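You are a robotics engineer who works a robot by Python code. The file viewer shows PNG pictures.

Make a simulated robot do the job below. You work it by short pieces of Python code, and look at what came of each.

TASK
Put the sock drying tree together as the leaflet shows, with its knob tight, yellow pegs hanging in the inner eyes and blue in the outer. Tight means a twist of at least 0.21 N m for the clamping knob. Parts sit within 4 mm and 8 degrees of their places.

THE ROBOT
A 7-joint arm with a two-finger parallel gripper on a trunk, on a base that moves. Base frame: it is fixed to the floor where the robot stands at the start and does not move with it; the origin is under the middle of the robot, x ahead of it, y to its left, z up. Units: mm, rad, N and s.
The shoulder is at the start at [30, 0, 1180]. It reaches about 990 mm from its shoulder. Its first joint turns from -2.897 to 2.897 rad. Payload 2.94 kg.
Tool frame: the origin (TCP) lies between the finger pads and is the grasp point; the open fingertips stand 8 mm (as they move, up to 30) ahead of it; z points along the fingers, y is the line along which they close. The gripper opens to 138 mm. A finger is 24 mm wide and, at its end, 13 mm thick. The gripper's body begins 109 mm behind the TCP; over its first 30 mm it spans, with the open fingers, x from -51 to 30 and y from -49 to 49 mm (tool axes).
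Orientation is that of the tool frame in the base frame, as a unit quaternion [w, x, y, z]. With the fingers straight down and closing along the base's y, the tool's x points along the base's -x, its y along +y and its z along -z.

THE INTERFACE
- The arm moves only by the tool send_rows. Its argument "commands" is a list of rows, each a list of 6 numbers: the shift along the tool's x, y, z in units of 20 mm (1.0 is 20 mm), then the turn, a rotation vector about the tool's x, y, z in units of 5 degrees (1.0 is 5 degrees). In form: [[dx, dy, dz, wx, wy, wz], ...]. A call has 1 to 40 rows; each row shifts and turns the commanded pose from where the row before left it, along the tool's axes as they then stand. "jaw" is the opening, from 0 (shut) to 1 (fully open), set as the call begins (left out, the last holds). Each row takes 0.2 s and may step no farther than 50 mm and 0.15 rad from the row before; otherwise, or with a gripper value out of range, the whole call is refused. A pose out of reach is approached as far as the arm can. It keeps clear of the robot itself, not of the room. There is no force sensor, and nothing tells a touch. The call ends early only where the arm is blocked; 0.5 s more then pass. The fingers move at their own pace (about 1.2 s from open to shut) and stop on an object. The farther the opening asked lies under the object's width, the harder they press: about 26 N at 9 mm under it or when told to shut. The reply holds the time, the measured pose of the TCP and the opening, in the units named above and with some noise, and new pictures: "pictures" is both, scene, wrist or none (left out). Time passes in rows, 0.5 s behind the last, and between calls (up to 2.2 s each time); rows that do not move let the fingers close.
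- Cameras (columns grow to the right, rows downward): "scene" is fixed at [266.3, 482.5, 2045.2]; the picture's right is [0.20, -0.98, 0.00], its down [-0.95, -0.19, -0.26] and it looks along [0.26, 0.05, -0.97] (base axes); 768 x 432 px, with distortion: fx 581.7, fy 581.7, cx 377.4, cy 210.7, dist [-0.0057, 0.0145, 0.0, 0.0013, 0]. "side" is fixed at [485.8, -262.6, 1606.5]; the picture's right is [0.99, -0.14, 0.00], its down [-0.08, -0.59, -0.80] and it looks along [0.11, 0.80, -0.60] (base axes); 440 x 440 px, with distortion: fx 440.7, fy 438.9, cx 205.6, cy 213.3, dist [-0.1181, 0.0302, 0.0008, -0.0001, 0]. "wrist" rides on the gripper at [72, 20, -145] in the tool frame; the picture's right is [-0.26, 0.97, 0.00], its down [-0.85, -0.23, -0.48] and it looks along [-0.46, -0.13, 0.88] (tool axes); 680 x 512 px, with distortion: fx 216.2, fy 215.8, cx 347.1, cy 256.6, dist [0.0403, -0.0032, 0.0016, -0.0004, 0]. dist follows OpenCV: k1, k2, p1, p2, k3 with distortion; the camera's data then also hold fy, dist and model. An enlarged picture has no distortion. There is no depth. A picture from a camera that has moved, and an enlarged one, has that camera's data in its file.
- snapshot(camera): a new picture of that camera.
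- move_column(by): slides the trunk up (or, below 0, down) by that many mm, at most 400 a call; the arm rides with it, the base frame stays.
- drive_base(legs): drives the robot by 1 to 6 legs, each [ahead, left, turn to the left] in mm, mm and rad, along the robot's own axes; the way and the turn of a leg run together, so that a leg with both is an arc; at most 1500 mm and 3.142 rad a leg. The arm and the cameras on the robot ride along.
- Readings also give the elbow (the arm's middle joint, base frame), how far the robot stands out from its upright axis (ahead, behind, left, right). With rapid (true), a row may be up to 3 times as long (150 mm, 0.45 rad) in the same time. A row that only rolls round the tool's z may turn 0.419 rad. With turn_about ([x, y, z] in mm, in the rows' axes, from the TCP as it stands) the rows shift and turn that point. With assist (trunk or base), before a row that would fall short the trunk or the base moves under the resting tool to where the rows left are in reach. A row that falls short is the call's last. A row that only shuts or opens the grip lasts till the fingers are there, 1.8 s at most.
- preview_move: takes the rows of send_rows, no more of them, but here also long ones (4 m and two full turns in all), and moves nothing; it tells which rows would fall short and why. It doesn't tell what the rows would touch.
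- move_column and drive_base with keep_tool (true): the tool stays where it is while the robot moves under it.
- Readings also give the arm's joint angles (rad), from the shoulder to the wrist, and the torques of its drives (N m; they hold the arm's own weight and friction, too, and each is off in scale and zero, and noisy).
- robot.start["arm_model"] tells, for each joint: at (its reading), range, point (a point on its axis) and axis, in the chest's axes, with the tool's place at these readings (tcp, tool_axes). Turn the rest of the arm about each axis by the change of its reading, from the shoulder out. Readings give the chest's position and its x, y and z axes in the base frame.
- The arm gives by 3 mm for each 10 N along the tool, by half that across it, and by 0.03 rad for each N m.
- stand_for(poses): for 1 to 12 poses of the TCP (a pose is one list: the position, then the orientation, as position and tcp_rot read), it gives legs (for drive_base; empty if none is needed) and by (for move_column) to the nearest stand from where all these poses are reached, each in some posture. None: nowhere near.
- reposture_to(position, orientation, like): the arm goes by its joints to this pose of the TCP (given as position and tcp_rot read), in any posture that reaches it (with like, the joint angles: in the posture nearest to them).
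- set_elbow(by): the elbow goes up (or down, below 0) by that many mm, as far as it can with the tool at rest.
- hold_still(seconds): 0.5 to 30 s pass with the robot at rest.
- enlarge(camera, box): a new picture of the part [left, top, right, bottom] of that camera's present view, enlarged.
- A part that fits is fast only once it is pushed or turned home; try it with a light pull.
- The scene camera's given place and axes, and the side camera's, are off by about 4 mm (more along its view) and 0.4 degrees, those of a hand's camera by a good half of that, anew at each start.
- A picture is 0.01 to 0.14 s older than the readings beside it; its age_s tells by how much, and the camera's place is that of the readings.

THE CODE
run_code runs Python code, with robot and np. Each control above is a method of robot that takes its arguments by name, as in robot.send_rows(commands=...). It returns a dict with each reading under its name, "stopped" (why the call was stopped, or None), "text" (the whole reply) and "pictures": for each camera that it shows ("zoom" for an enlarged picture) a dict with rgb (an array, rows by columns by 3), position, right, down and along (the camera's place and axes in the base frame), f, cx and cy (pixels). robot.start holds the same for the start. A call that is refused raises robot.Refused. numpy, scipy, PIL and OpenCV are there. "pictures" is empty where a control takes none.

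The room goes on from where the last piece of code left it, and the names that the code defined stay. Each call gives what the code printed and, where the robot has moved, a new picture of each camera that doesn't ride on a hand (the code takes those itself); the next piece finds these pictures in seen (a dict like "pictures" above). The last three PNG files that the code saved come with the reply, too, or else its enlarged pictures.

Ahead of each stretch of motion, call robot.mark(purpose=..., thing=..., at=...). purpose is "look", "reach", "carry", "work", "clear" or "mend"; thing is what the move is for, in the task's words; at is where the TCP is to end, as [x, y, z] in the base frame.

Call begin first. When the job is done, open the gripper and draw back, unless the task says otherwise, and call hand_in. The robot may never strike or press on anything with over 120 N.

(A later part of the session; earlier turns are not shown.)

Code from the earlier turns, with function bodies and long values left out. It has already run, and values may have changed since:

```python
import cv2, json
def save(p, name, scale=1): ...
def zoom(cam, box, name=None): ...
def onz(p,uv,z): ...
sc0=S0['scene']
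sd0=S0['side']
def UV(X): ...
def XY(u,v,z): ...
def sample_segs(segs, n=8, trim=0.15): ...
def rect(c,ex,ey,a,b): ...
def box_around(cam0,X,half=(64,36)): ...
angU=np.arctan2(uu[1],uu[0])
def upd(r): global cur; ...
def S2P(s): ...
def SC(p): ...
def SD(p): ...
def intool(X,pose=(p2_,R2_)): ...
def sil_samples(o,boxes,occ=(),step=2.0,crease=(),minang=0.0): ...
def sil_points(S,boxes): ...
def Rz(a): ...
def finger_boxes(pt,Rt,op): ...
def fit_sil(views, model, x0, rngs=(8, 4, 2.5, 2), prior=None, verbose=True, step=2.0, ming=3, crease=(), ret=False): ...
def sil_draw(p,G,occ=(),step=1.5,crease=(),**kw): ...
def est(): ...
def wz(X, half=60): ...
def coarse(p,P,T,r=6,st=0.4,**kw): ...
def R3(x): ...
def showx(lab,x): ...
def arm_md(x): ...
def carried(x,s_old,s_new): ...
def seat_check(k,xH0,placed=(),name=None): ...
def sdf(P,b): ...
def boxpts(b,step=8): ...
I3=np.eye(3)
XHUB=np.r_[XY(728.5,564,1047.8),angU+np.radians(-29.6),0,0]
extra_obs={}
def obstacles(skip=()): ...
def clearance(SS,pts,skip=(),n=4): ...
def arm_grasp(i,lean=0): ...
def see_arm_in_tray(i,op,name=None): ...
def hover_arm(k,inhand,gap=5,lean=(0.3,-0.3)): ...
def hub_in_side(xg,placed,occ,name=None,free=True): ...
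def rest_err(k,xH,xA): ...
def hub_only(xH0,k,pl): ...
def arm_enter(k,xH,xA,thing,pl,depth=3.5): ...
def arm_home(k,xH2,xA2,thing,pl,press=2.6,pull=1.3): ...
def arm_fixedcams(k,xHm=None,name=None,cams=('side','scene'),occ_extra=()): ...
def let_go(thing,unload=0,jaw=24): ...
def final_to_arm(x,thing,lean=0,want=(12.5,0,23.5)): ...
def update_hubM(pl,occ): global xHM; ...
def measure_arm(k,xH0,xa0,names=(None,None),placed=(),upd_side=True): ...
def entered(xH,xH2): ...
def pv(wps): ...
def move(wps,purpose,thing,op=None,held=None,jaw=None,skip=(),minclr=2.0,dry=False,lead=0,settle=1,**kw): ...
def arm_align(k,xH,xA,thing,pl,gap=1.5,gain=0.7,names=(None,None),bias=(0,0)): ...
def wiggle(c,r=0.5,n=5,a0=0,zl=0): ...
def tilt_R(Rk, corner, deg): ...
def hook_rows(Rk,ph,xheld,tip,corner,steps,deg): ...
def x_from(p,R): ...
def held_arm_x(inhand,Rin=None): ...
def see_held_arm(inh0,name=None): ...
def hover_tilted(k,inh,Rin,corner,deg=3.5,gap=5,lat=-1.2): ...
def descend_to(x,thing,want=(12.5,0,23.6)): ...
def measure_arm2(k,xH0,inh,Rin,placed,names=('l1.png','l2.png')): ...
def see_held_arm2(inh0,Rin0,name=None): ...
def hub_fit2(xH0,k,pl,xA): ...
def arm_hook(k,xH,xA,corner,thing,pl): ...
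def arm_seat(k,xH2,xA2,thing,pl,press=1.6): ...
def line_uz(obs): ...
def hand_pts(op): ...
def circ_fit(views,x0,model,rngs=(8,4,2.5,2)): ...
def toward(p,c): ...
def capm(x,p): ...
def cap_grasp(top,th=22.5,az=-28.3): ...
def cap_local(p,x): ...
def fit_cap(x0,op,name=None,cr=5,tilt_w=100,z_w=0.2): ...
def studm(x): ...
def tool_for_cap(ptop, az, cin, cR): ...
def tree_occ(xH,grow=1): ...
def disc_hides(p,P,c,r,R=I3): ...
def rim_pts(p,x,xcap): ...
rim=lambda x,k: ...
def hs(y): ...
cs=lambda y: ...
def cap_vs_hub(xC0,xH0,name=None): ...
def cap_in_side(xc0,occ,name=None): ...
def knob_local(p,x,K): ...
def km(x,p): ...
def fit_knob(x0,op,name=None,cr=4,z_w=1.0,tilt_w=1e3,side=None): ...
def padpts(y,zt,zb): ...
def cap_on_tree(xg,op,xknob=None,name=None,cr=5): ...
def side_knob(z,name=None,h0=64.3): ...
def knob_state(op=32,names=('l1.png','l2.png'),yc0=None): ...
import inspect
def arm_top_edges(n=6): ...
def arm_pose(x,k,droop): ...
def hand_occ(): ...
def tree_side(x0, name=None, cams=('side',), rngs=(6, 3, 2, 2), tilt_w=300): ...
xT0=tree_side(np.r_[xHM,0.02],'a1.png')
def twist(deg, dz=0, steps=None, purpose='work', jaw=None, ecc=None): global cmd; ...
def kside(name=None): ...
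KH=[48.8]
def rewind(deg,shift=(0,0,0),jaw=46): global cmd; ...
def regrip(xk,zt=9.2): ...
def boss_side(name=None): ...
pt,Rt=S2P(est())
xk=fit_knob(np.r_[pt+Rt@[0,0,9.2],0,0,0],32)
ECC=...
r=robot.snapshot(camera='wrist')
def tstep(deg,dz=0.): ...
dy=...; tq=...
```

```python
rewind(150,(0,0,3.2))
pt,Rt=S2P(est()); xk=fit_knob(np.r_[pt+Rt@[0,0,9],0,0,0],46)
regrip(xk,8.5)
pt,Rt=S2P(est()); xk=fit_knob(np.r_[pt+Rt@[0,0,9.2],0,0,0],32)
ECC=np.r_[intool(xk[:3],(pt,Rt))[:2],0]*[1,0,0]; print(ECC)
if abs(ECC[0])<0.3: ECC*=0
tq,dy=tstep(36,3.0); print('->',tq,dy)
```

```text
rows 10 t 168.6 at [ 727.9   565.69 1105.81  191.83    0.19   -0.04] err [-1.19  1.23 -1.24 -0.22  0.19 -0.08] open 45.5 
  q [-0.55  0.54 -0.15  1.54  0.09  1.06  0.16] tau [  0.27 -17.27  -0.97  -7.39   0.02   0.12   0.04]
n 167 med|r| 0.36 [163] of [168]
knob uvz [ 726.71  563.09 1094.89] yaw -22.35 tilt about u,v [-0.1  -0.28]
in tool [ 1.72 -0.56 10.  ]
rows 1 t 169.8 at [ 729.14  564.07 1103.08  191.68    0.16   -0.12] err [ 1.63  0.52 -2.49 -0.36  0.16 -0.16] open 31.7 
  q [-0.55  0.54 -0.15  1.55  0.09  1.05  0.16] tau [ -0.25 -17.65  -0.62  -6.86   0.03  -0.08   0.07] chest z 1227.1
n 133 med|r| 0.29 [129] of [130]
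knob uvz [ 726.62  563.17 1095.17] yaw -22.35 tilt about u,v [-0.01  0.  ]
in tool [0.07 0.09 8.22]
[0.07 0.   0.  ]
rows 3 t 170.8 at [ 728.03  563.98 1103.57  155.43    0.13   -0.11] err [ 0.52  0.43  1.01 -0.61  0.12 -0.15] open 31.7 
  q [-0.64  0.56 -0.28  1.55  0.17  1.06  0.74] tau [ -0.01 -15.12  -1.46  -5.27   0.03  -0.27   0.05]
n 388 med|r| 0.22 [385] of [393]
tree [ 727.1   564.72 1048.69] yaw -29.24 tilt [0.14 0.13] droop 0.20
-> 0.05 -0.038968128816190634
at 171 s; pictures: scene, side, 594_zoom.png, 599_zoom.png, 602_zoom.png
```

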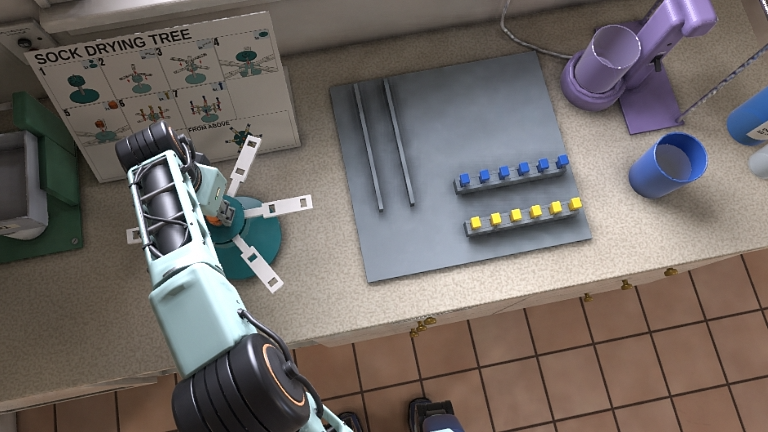

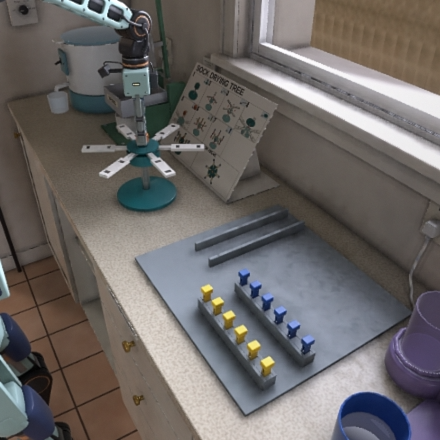

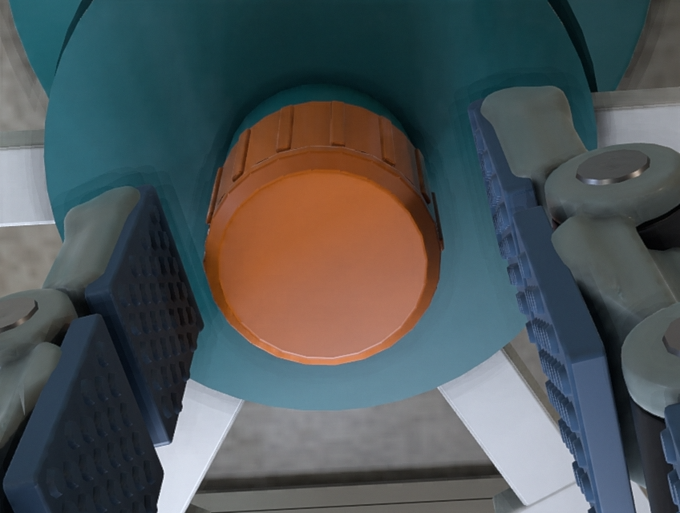

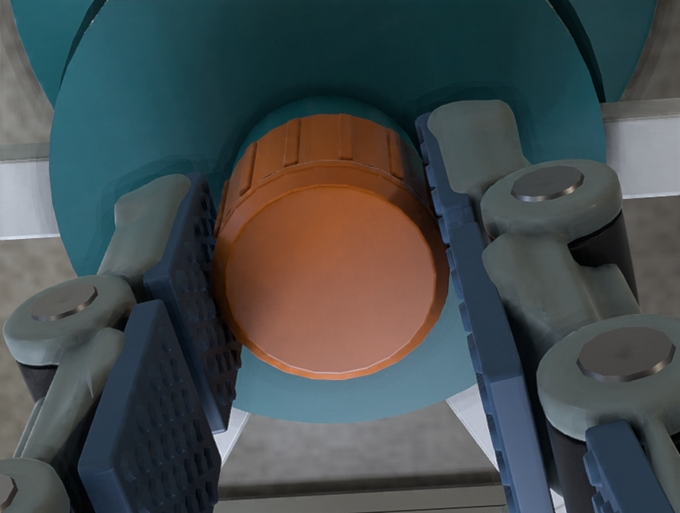

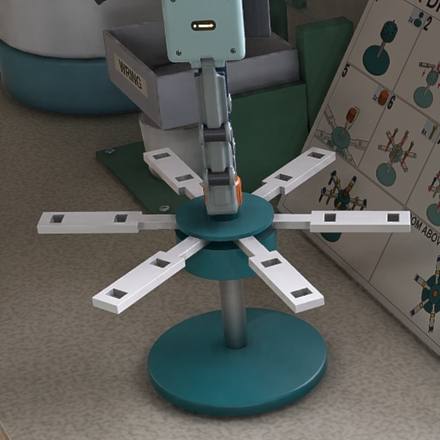

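```python
for i in range(6):
    tq,dy=tstep(12,0.1); print('->',tq,dy)
    if tq>0.22 or abs(dy)>0.4: break
kside('a1.png')
```

```text
rows 2 t 171.5 at [ 727.69  563.49 1101.51  143.46    0.04   -0.12] err [ 0.17 -0.06 -0.96 -0.59  0.03 -0.16] open 31.7 
  q [-0.67  0.56 -0.33  1.54  0.19  1.07  0.93] tau [ -0.1  -14.66  -1.58  -5.48   0.02  -0.19   0.1 ]
n 380 med|r| 0.23 [377] of [385]
tree [ 727.1   564.56 1048.69] yaw -29.25 tilt [0.13 0.14] droop 0.06
-> 0.1 -0.048378322165241225
rows 2 t 172.2 at [ 727.5   564.71 1102.32  131.47    0.06   -0.03] err [-0.01  1.16 -0.04 -0.58  0.06 -0.07] open 31.7 
  q [-0.7   0.57 -0.37  1.54  0.22  1.07  1.12] tau [ -0.41 -13.34  -1.31  -4.07   0.12   0.24   0.15]
n 371 med|r| 0.21 [368] of [377]
tree [ 727.1   564.59 1048.69] yaw -29.25 tilt [0.12 0.12] droop -0.05
-> 0.15 -0.04511301485207669
rows 2 t 172.9 at [ 726.6   564.34 1101.83  119.43   -0.08   -0.08] err [-0.91  0.78 -0.44 -0.61 -0.08 -0.12] open 31.7 
  q [-0.72  0.58 -0.41  1.54  0.25  1.08  1.31] tau [  0.06 -13.75  -2.1   -4.71   0.06  -0.14   0.14]
n 368 med|r| 0.22 [365] of [370]
tree [ 727.1   564.55 1048.69] yaw -29.25 tilt [0.13 0.11] droop -0.12
-> 0.14 -0.045614430015393816
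rows 2 t 173.6 at [ 726.4   563.3  1101.43  107.55    0.02   -0.13] err [-1.11 -0.26 -0.73 -0.49  0.02 -0.17] open 31.7 
  q [-0.75  0.58 -0.45  1.54  0.28  1.08  1.49] tau [ -0.57 -13.34  -1.49  -4.56   0.23   0.27   0.23]
n 367 med|r| 0.22 [364] of [369]
tree [ 727.14  564.63 1048.69] yaw -29.26 tilt [0.14 0.13] droop -0.11
-> 0.23 -0.05128068983561536
knob lateral 0.25 top above hub 45.10 n 24
at 174 s; pictures: scene, side, a1.png
```

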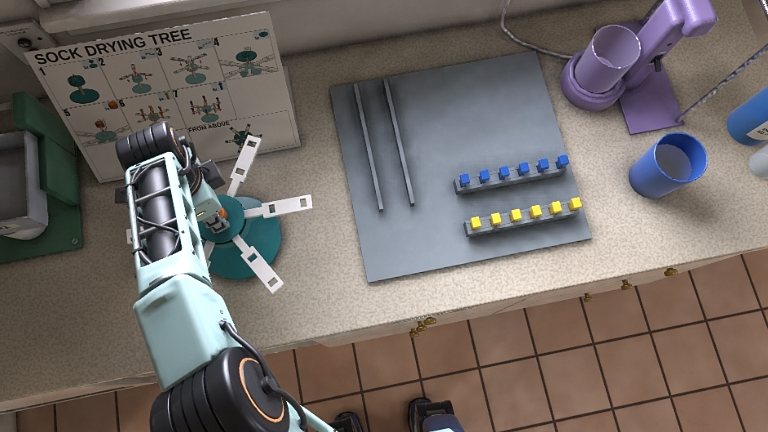

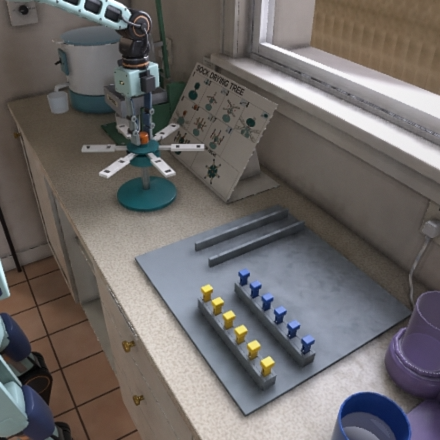

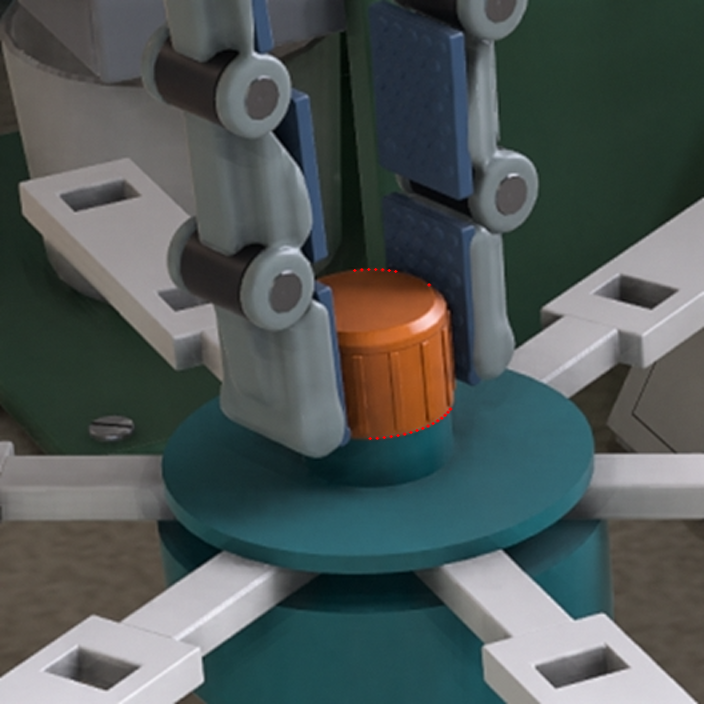

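```python
pt,Rt=S2P(est()); zk0=wz(pt+Rt@[0,0,15],half=50); save(zk0,'a1.png',1.3)
for i in range(3):
    tq,dy=tstep(10,0.05); print('->',tq,dy)
    if tq>0.36 or abs(dy)>0.4: break
pt,Rt=S2P(est()); zk1=wz(pt+Rt@[0,0,15],half=50); save(zk1,'a2.png',1.3)
```

```text
rows 2 t 174.3 at [ 726.24  563.09 1102.5    97.73   -0.05   -0.02] err [-1.28 -0.46  0.38 -0.31 -0.05 -0.06] open 31.7 
  q [-0.78  0.59 -0.49  1.55  0.3   1.08  1.65] tau [ -0.82 -13.94  -1.58  -3.5    0.28   0.59   0.17]
n 365 med|r| 0.21 [362] of [366]
tree [ 727.15  564.7  1048.69] yaw -29.26 tilt [0.15 0.13] droop -0.10
-> 0.17 -0.05392615534127002
rows 2 t 175.1 at [ 725.63  564.52 1102.11   87.87    0.06    0.02] err [-1.88  0.97  0.05 -0.18  0.06 -0.02] open 31.7 
  q [-0.8   0.59 -0.53  1.55  0.32  1.09  1.8 ] tau [ -0.73 -13.16  -1.96  -4.26   0.27   0.21   0.33]
n 362 med|r| 0.21 [359] of [363]
tree [ 727.16  564.68 1048.68] yaw -29.27 tilt [0.16 0.13] droop -0.11
-> 0.33 -0.06759912558516135
rows 2 t 175.8 at [ 726.47  563.95 1102.29   78.2     0.11    0.09] err [-1.04  0.4   0.27  0.15  0.11  0.05] open 31.7 
  q [-0.82  0.6  -0.56  1.55  0.35  1.09  1.95] tau [  0.71 -12.94  -2.62  -5.02   0.2   -0.18   0.42]
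n 361 med|r| 0.22 [358] of [363]
tree [ 727.11  564.58 1048.68] yaw -29.28 tilt [0.16 0.12] droop -0.13
-> 0.42 -0.07527650491328039
at 176 s; pictures: scene, side, a1.png, a2.png
```

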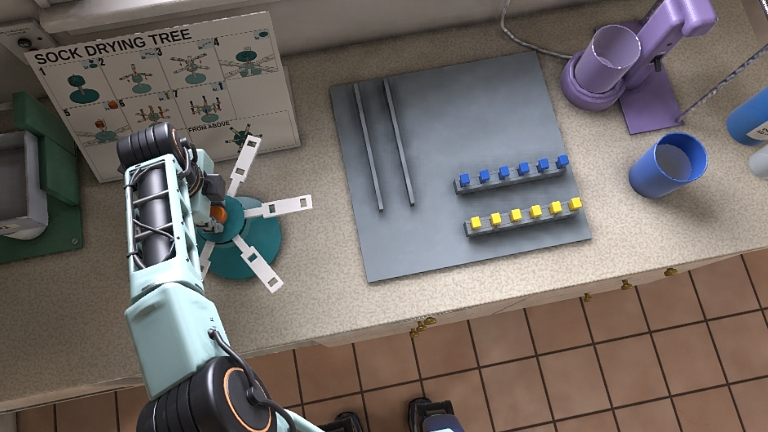

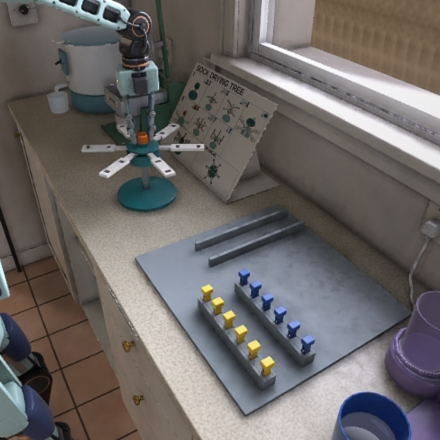

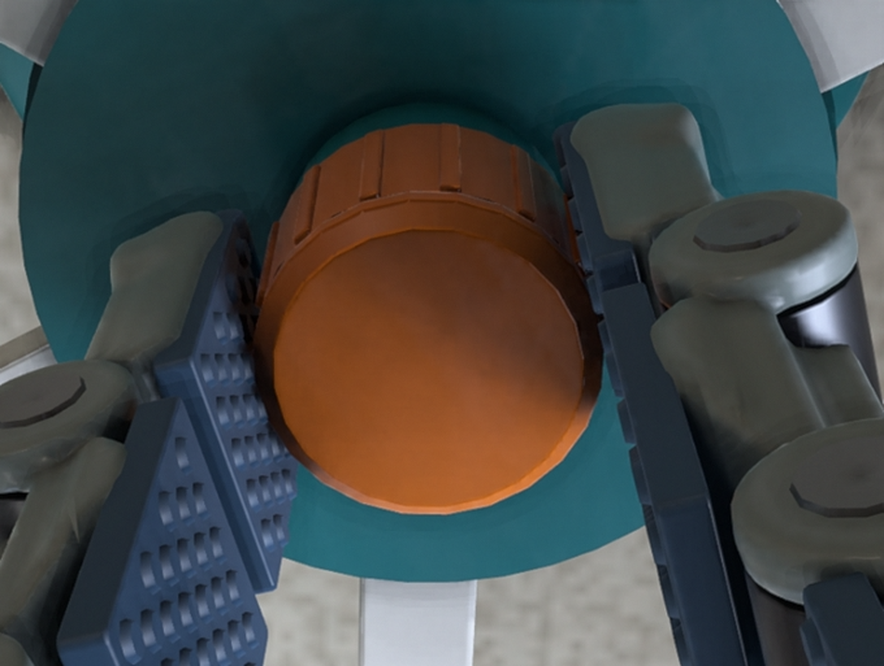

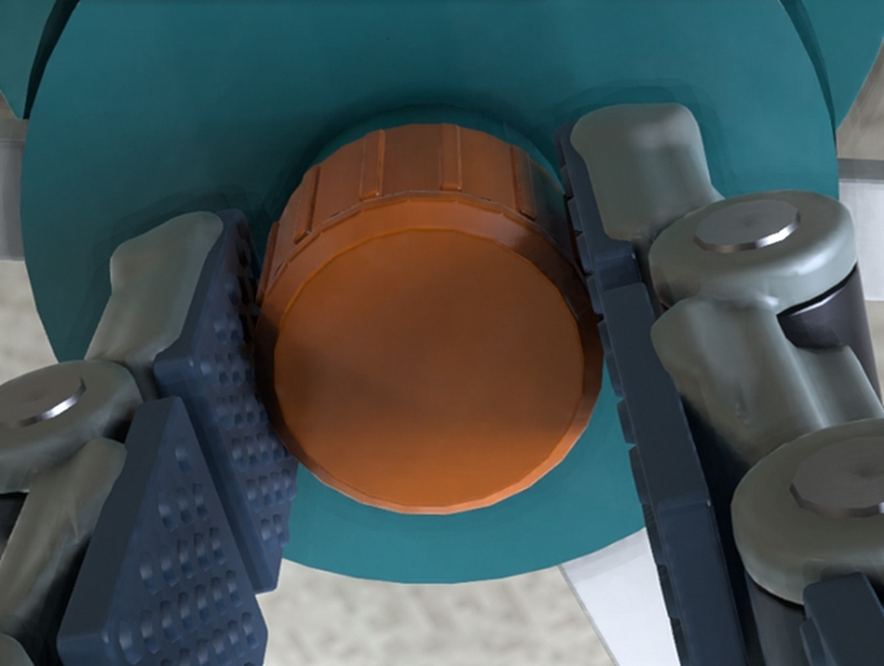

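```python
X1=XY(658,104,955)
zp1=zoom('side',box_around(sd0,XY(658,84,945),(22,22))); save(zp1,'a1.png',2.2)
zp2=zoom('side',box_around(sd0,XY(658,-80,945),(24,24))); save(zp2,'a2.png',2.2)
zp3=zoom('scene',box_around(sc0,XY(703,4,950),(80,45))); save(zp3,'a3.png',1.6)
```

```text
at 176 s; pictures: a1.png, a2.png, a3.png
```

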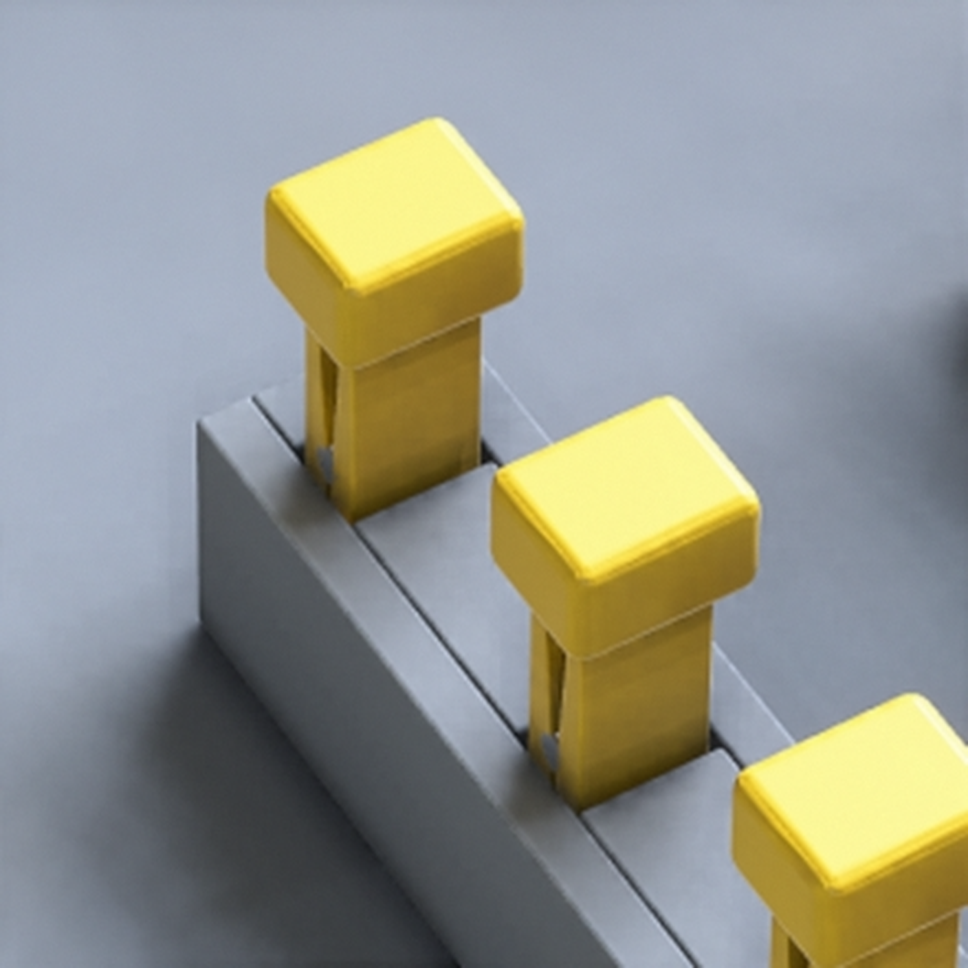

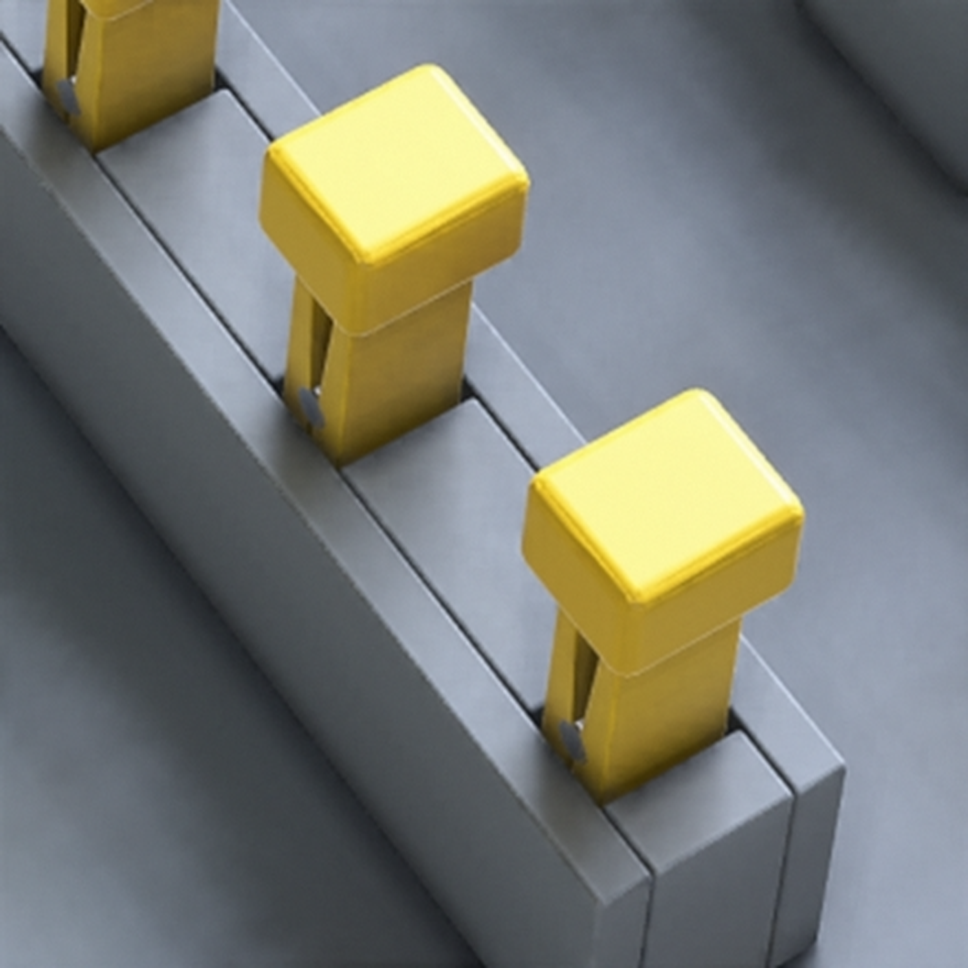

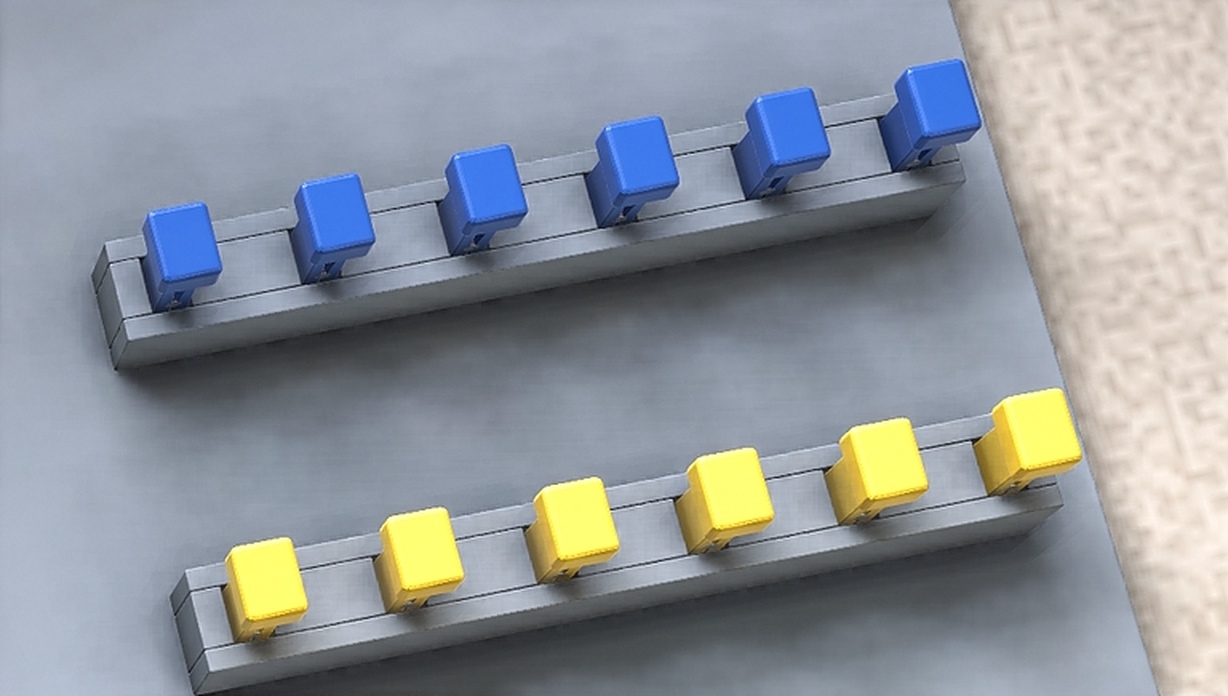

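```python
print(extra_obs.keys() if isinstance(extra_obs,dict) else extra_obs)
def peg_boxes(x,D,L=None):
    # x: head top centre, yaw (long axis), tilts
    hl,hw,hh,sl,sw,rho=D[:6]; R=R3(x[3:]); L=D[6] if L is None else L
    return [(x[:3]+R@[0,0,-hh/2],R,[hl/2,hw/2,hh/2],rho),(x[:3]+R@[0,0,-(L+hh-2)/2],R,[sl/2,sw/2,(L-hh+2)/2],0.3)]
ZS=SC(zoom('scene',box_around(sc0,XY(703,4,950),(72,42))))
# rough head tops from colour
def blobs(z,kind):
    a=z['rgb'].astype(float); 
    m=((a[...,0]>200)&(a[...,1]>200)&(a[...,2]<170)) if kind=='y' else ((a[...,2]>190)&(a[...,0]<90))
    n,lab,st,ce=cv2.connectedComponentsWithStats(m.astype(np.uint8))
    return [ce[i] for i in range(1,n) if st[i,4]>400]
PEG0={}
for kind in 'yb':
    P=[UV(onz(ZS,c[0],c[1],967)) if False else None for c in blobs(ZS,kind)]
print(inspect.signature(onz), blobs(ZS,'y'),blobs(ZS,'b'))
```

```text
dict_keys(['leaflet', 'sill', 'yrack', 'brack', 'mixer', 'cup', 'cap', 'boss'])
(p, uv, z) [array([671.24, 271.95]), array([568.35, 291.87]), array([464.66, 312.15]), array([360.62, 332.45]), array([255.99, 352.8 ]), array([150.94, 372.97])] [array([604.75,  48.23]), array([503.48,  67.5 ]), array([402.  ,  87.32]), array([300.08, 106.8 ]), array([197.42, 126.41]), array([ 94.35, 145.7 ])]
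at 176 s; pictures: 633_zoom.png
```

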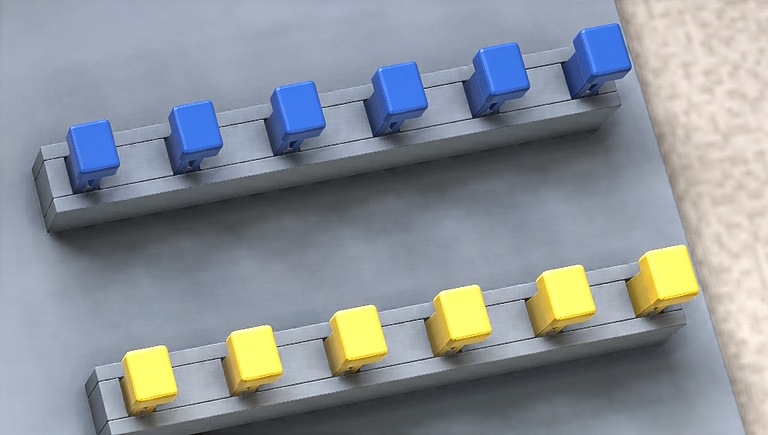

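```python
for kind in 'yb':
    P=[np.ravel(onz(ZS,np.array(c),967)) for c in blobs(ZS,kind)]; P.sort(key=lambda p:-UV(p)[1])
    for i,p in enumerate(P): PEG0[kind+str(i)]=np.r_[p,angU,0,0]
DP=np.array([20.,17,11,14.5,9.4,1.3,33.])
VP={}
for n,x in PEG0.items():
    VP[n]=[SD(zoom('side',box_around(sd0,x[:3]-[0,0,14],(22,22)))),SC(zoom('scene',box_around(sc0,x[:3]-[0,0,12],(32,18))))]
PEG={}; Ds=[]
for n,x in PEG0.items():
    occ=[b for m,y in PEG0.items() if m!=n and np.linalg.norm(y[:3]-x[:3])<60 for b in peg_boxes(y,DP)]
    V=[(z,occ) for z in VP[n]]
    y=fit_sil(V,lambda y:[peg_boxes(np.r_[y,angU,0,0],DP)],x[:3],rngs=(14,8,4),step=1.0,verbose=False)
    md=lambda y:[peg_boxes(y[:6],np.r_[y[6:11],DP[5:]])]
    y=fit_sil(V,md,np.r_[y,angU,0,0,DP[:5]],rngs=(6,4,2.5,2),step=0.8,verbose=False)
    PEG[n]=y[:6]; Ds.append(y[6:])
    print(n,UV(y[:3]),'yaw %.1f'%np.degrees(y[3]-angU),'tilt',np.degrees(y[4:6]),y[6:])
print(np.median(Ds,0))
DP[:5]=np.median(Ds,0)
sil_draw(VP['y5'][0],[peg_boxes(PEG['y5'],DP)],name='a1.png',scale=2,step=0.8)
sil_draw(VP['b2'][0],[peg_boxes(PEG['b2'],DP)],name='a2.png',scale=2,step=0.8)
sil_draw(VP['y0'][1],[peg_boxes(PEG['y0'],DP)],name='a3.png',scale=1.5,step=0.8)
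```

```text
y0 [656.5  102.62 968.84] yaw 0.6 tilt [-0.97  0.34] [19.51 15.52 11.58 11.77 12.48]
y1 [656.83  62.54 968.83] yaw 0.6 tilt [-0.59  0.14] [19.52 15.44 11.63 11.44 12.6 ]
y2 [657.25  22.35 968.77] yaw 0.6 tilt [-0.76  0.87] [19.5  15.54 11.55 12.19 12.44]
y3 [657.5  -17.78 968.89] yaw 0.5 tilt [-0.24  0.07] [19.58 15.51 11.61 11.51 12.3 ]
y4 [657.87 -57.97 968.95] yaw 0.6 tilt [-0.26  0.31] [19.63 15.42 11.87 12.11 12.48]
y5 [658.14 -98.07 969.09] yaw 0.6 tilt [-0.16  0.3 ] [19.72 15.34 12.04 12.35 12.43]
b0 [746.74 103.45 968.79] yaw 0.5 tilt [-1.01  0.37] [19.37 15.55 11.58 11.24 12.37]
b1 [747.58  63.63 967.35] yaw 0.4 tilt [-0.79  0.59] [19.45 17.08 10.95 12.27 10.93]
b2 [747.48  22.94 968.04] yaw 0.9 tilt [0.17 0.41] [19.62 15.52 10.83 11.49 11.55]
b3 [748.3  -17.14 967.31] yaw 0.5 tilt [-0.18  1.59] [19.55 16.48 10.88 12.3  10.62]
b4 [748.55 -57.42 967.48] yaw 0.6 tilt [0.12 1.48] [19.65 16.24 10.75 12.25 10.77]
b5 [748.42 -97.68 968.06] yaw 1.2 tilt [0.64 0.3 ] [19.95 15.6  10.35 12.19 11.37]
[19.57 15.53 11.56 12.15 12.33]
at 176 s; pictures: a1.png, a2.png, a3.png
```

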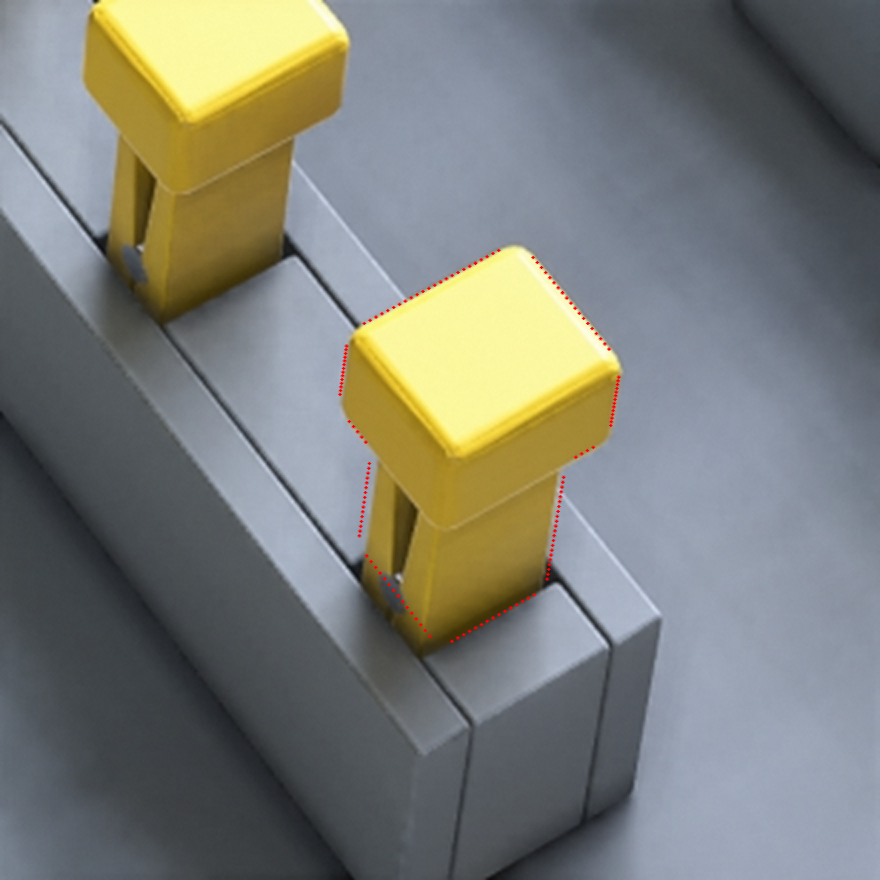

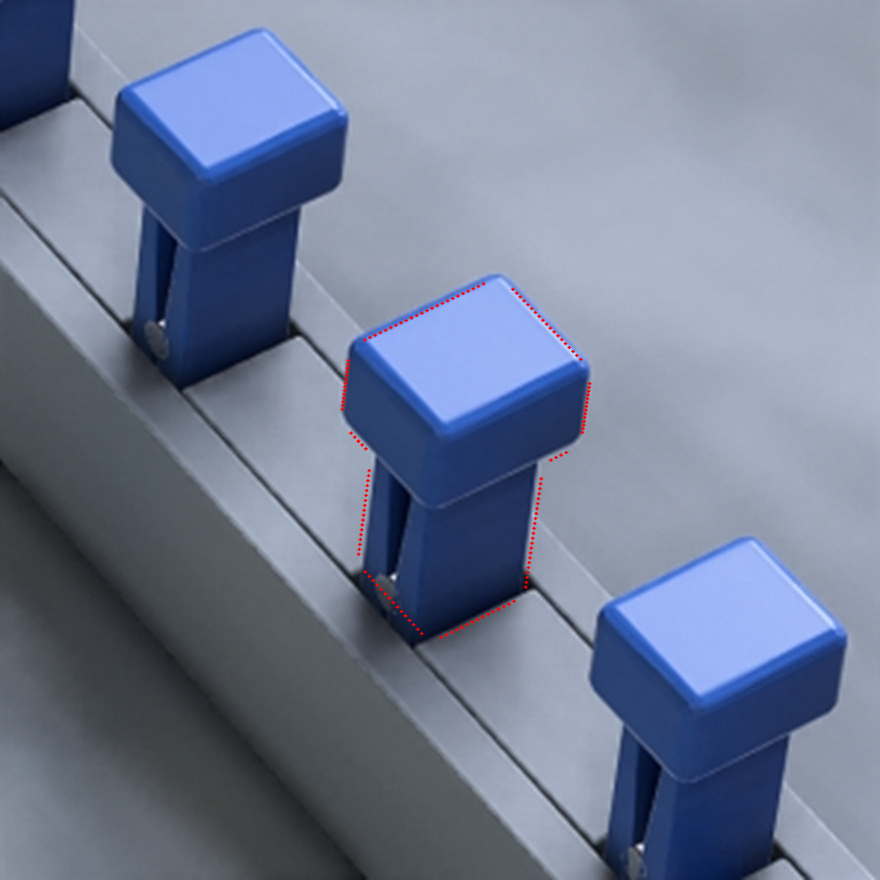

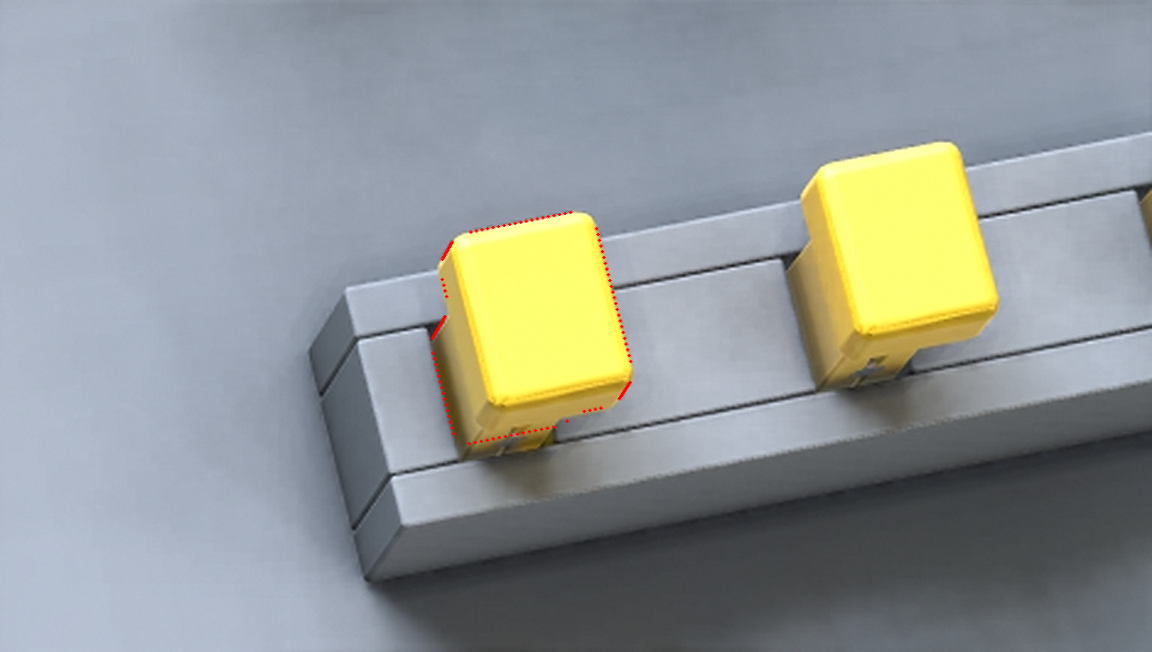

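```python
print({k:(UV(v[0]),v[2]) for k,v in extra_obs.items()})
def rack_occ(n,top=934):
    c=(PEG[n[0]+'0'][:3]+PEG[n[0]+'5'][:3])/2; return (np.r_[c[:2],top-13],Rz(angU+np.radians(0.5)),[13.5,112,13])
DP=np.array([19.6,15.55,11.4,14,9,1.3,60.]); Ds=[]
for n,x in PEG.items():
    occ=[b for m,y in PEG.items() if m!=n and np.linalg.norm(y[:3]-x[:3])<60 for b in peg_boxes(y,DP)]+[rack_occ(n,936)]
    V=[(z,occ) for z in VP[n]]
    md=lambda y:[peg_boxes(y[:6],np.r_[y[6:11],DP[5:]])]
    y=fit_sil(V,md,np.r_[x[:2],968.8,x[3],0,0,DP[:5]],rngs=(5,3,2.5,2),step=0.8,verbose=False,crease=(1,),prior=lambda y:np.r_[(y[6:9]-DP[:3])*(10 if n[0]=='b' else 0),(y[2]-968.8)*(10 if n[0]=='b' else 0)])
    PEG[n]=y[:6]; Ds.append(y[6:])
    print(n,UV(y[:3]),'yaw %.1f'%np.degrees(y[3]-angU),'tilt',np.degrees(y[4:6]),y[6:])
DP[:5]=np.median(Ds[:6],0); print(DP)
sil_draw(VP['y5'][0],[peg_boxes(PEG['y5'],DP)],[rack_occ('y5')],name='a1.png',scale=2,step=0.8,crease=(1,))
sil_draw(VP['y0'][1],[peg_boxes(PEG['y0'],DP)],[rack_occ('y5')],name='a3.png',scale=1.5,step=0.8,crease=(1,))
```

```text
{'leaflet': (array([ 977.,  618., 1027.]), [3, 205, 158]), 'sill': (array([1100.,  100., 1206.]), [60, 720, 24]), 'yrack': (array([658.,   4., 937.]), [13, 115, 31]), 'brack': (array([748.,   4., 937.]), [13, 115, 31]), 'mixer': (array([ 900., -290., 1050.]), [110, 140, 160]), 'cup': (array([ 680., -240.,  980.]), [50, 50, 85]), 'cap': (array([ 727.3,  562.9, 1059. ]), [41, 41, 2]), 'boss': (array([ 727.3,  562.9, 1066.5]), [13, 15, 5.5])}
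y0 [656.46 102.58 968.87] yaw 0.6 tilt [-0.1   0.07] [19.51 15.45 11.74 13.7   9.28]
y1 [656.8   62.51 968.87] yaw 0.4 tilt [-0.13 -0.04] [19.55 15.39 11.72 13.76  9.13]
y2 [657.14  22.31 968.93] yaw 0.3 tilt [-0.05 -0.1 ] [19.57 15.4  11.77 13.77  9.06]
y3 [657.47 -17.81 968.99] yaw 0.4 tilt [0.07 0.  ] [19.59 15.43 11.74 13.71  9.08]
y4 [657.83 -57.99 969.05] yaw 0.4 tilt [-0.02 -0.15] [19.62 15.34 12.01 13.74  9.09]
y5 [658.11 -98.07 969.11] yaw 0.7 tilt [ 0.   -0.23] [19.7  15.33 12.13 13.67  9.13]
b0 [746.65 103.38 968.8 ] yaw 0.2 tilt [ 0.21 -0.11] [19.47 15.51 11.61 13.87  8.95]
b1 [747.02  63.2  968.83] yaw 0.0 tilt [ 0.16 -0.06] [19.48 15.5  11.7  13.87  8.96]
b2 [747.38  22.94 968.32] yaw -0.2 tilt [0.33 0.1 ] [19.62 15.29 11.09 13.81  8.97]
b3 [747.67 -17.09 968.41] yaw -0.3 tilt [0.21 0.15] [19.62 15.17 11.08 13.75  8.97]
b4 [748.01 -57.33 968.78] yaw -0.4 tilt [0.43 0.15] [19.6  15.13 11.38 13.76  8.96]
b5 [748.58 -97.62 968.26] yaw 0.4 tilt [0.45 0.58] [19.58 15.55 11.4  13.61  9.18]
[19.58 15.4  11.76 13.72  9.11  1.3  60.  ]
at 176 s; pictures: a1.png, a3.png
```

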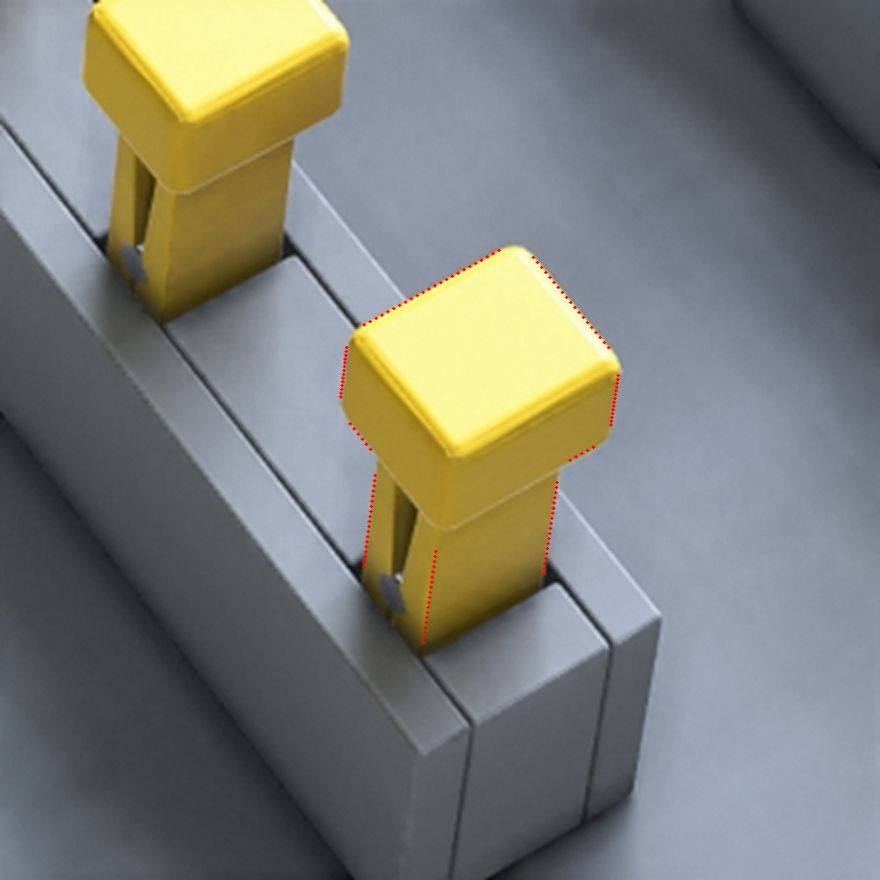

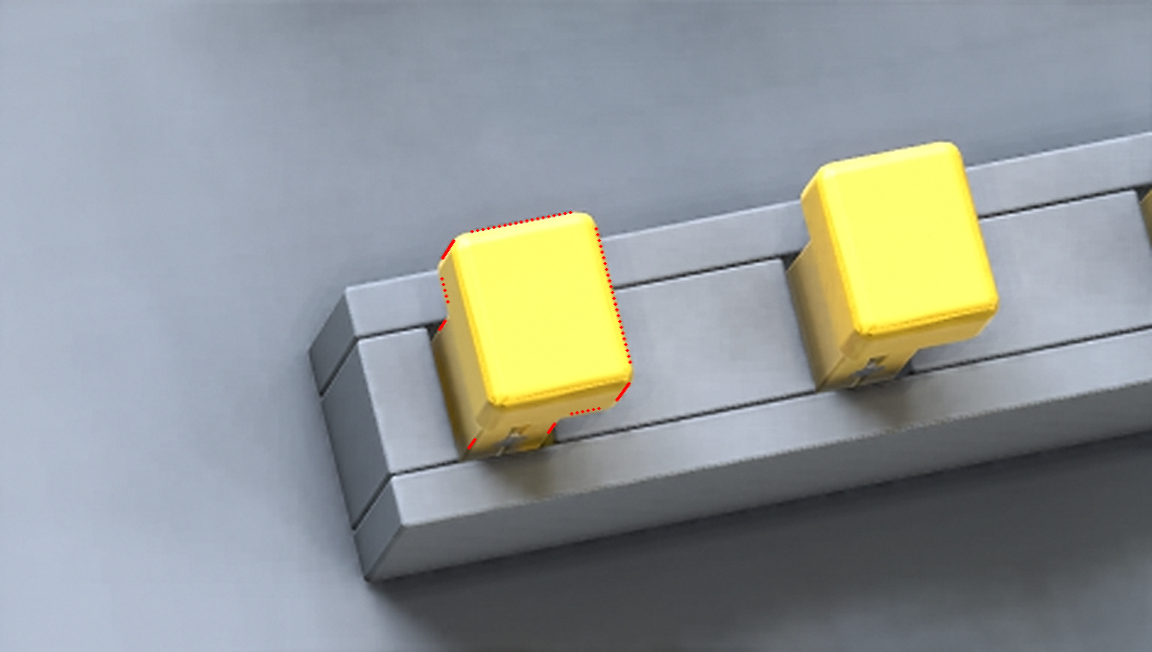

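```python
DP=np.array([19.58,15.42,11.7,13.75,9.0,1.3,60.])
for n in PEG: PEG[n]=np.r_[PEG[n][:2],968.9,angU+np.radians(0.45),0,0]
extra_obs['yrack']=rack_occ('y0',935); extra_obs['brack']=rack_occ('b0',935)
for n in PEG: extra_obs['peg_'+n]=(PEG[n][:3]-[0,0,17],R3(PEG[n][3:]),[9.8,7.7,17])
extra_obs['knob']=(XHUB[:3]+[0,0,34],I3,[14,14,11.3])
GZ=20.2   # head top ahead of the TCP in the grip
LEAN0=np.array([-0.08,-0.18])
def grasp_state(x,psi,lean=0.):
    # lean: tool z tipped toward -x of the tool by that many degrees
    yaw=np.degrees(x[3]-angU); ps=yaw+90; ps+=180*np.round((psi-ps)/180)
    l=-lean*np.array([np.cos(np.radians(ps)),np.sin(np.radians(ps))])+LEAN0
    s=np.r_[UV(x[:3]),ps,l]; p,R=S2P(s)
    # the middle of the gripped band lies on the tool's axis
    c=x[:3]-[0,0,4.7]; gz=GZ+4.7+(0.14*abs(lean) if lean else 0)
    return np.r_[UV(c-R[:,2]*gz),s[3:]]
g=grasp_state(PEG['y0'],90); print(g)
let_go('clamping knob',jaw=40); print(cur['tau'],cur['op'])
e=est()
m=move([e+[0,0,42,0,0,0],g+[0,0,45,0,0,0],g+[0,0,2,0,0,0]],'reach','yellow peg',op=40,blend=[(16,60),(60,25)],vend=8,skip=('knob','boss'))
xT=tree_side(np.r_[xT0[:6],0],'a1.png',cams=('side','scene'),tilt_w=50)
```

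```text
[656.5  102.65 989.1   90.45  -0.08  -0.18]
[ -0.29 -17.55  -3.19  -6.48  -0.07  -0.17   0.1 ] 39.8
rows 16 clear [('peg_y0', (10.2, 15)), ('cap', (12.7, 0)), ('placed5_1', (13.8, 5)), ('stud', (15.2, 0))]
rows 17 t 180.4 at [654.52 103.03 990.25  90.3   -0.1   -0.05] err [-2.77 -0.06 -3.03 -0.2  -0.1  -0.09] open 39.8 
  q [ 0.1   0.65 -0.54  1.86  0.47  0.76  0.67] tau [  0.61 -16.64  -2.78  -5.11  -0.16  -0.03  -0.01] chest z 1227.5
n 618 med|r| 0.23 [224, 391] of [271, 396]
tree [ 727.27  564.65 1049.09] yaw -29.39 tilt [ 0.08 -0.02] droop 0.06
at 180 s; pictures: scene, side, a1.png
```

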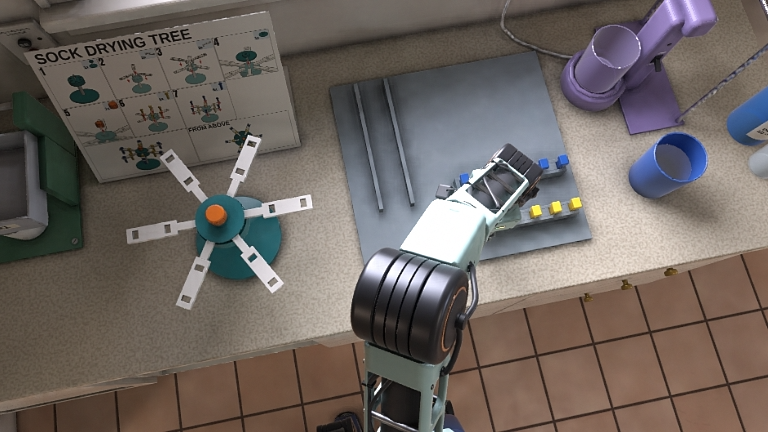

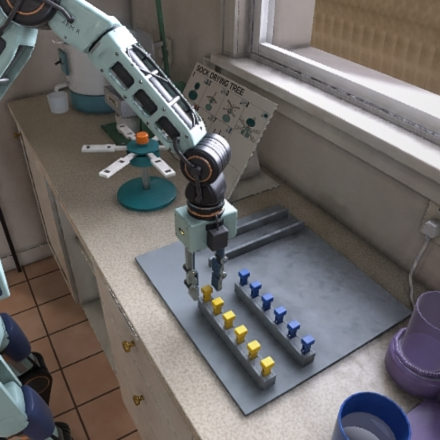

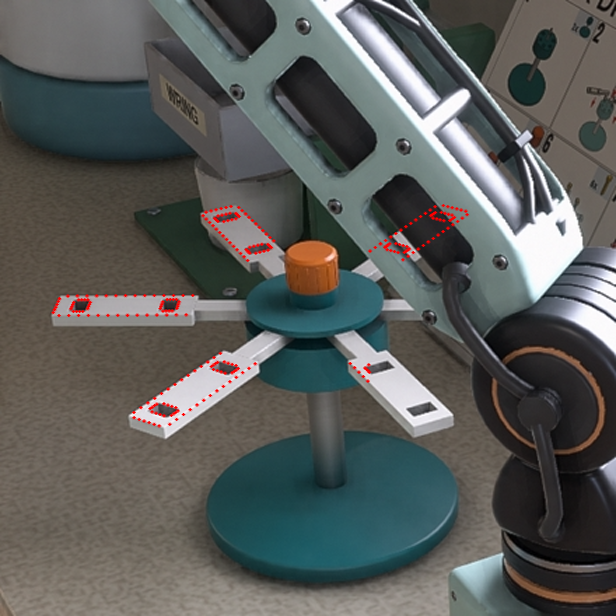

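```python
save(zoom('scene',[105,85,285,186]),'a1.png',1.6)
def peg_top_pts(x):
    # inner outline of the head's flat top
    R=R3(x[3:]); segs=rect(x[:3],R[:,0],R[:,1],DP[0]-2*DP[5],DP[1]-2*DP[5]); return sample_segs(segs,8)
def fit_peg_rack(n,op,name=None,x0=None):
    x0=PEG[n].copy() if x0 is None else x0; pt,Rt=S2P(est()); z=wz(x0[:3]-[0,0,12],half=45); occ=finger_boxes(pt,Rt,op)+[rack_occ(n,936)]
    bx=peg_boxes(x0,DP); P,T=sil_points(sil_samples(np.array(z['position']),bx,occ,1.0),bx)
    x0[:3]+=coarse(z,P,T,r=5,st=0.35,cap=8)
    x=fit_sil([(z,occ)],lambda x:[peg_boxes(x,DP)],x0,rngs=(6,4,2.5,2),step=0.7,prior=lambda x:np.r_[(x[2]-x0[2])*1.0,(x[3]-x0[3])*30,x[4:]*300])
    if name: sil_draw(z,[peg_boxes(x,DP)],occ,name=name,scale=1.7,step=0.7)
    showx(n,x); print('in tool',intool(x[:3],(pt,Rt))); return x
x=fit_peg_rack('y0',40,'a2.png')
save(zoom('side',box_around(sd0,PEG['y0'][:3],(30,30))),'a3.png',2)
```

```text
n 125 med|r| 0.23 frac<0.6: 0.83
y0 uvz [659.85 102.38 969.83] yaw 1.04 tilt about u,v [-0.06 -0.07]
in tool [-0.23  3.38 21.26]
at 180 s; pictures: a1.png, a2.png, a3.png
```

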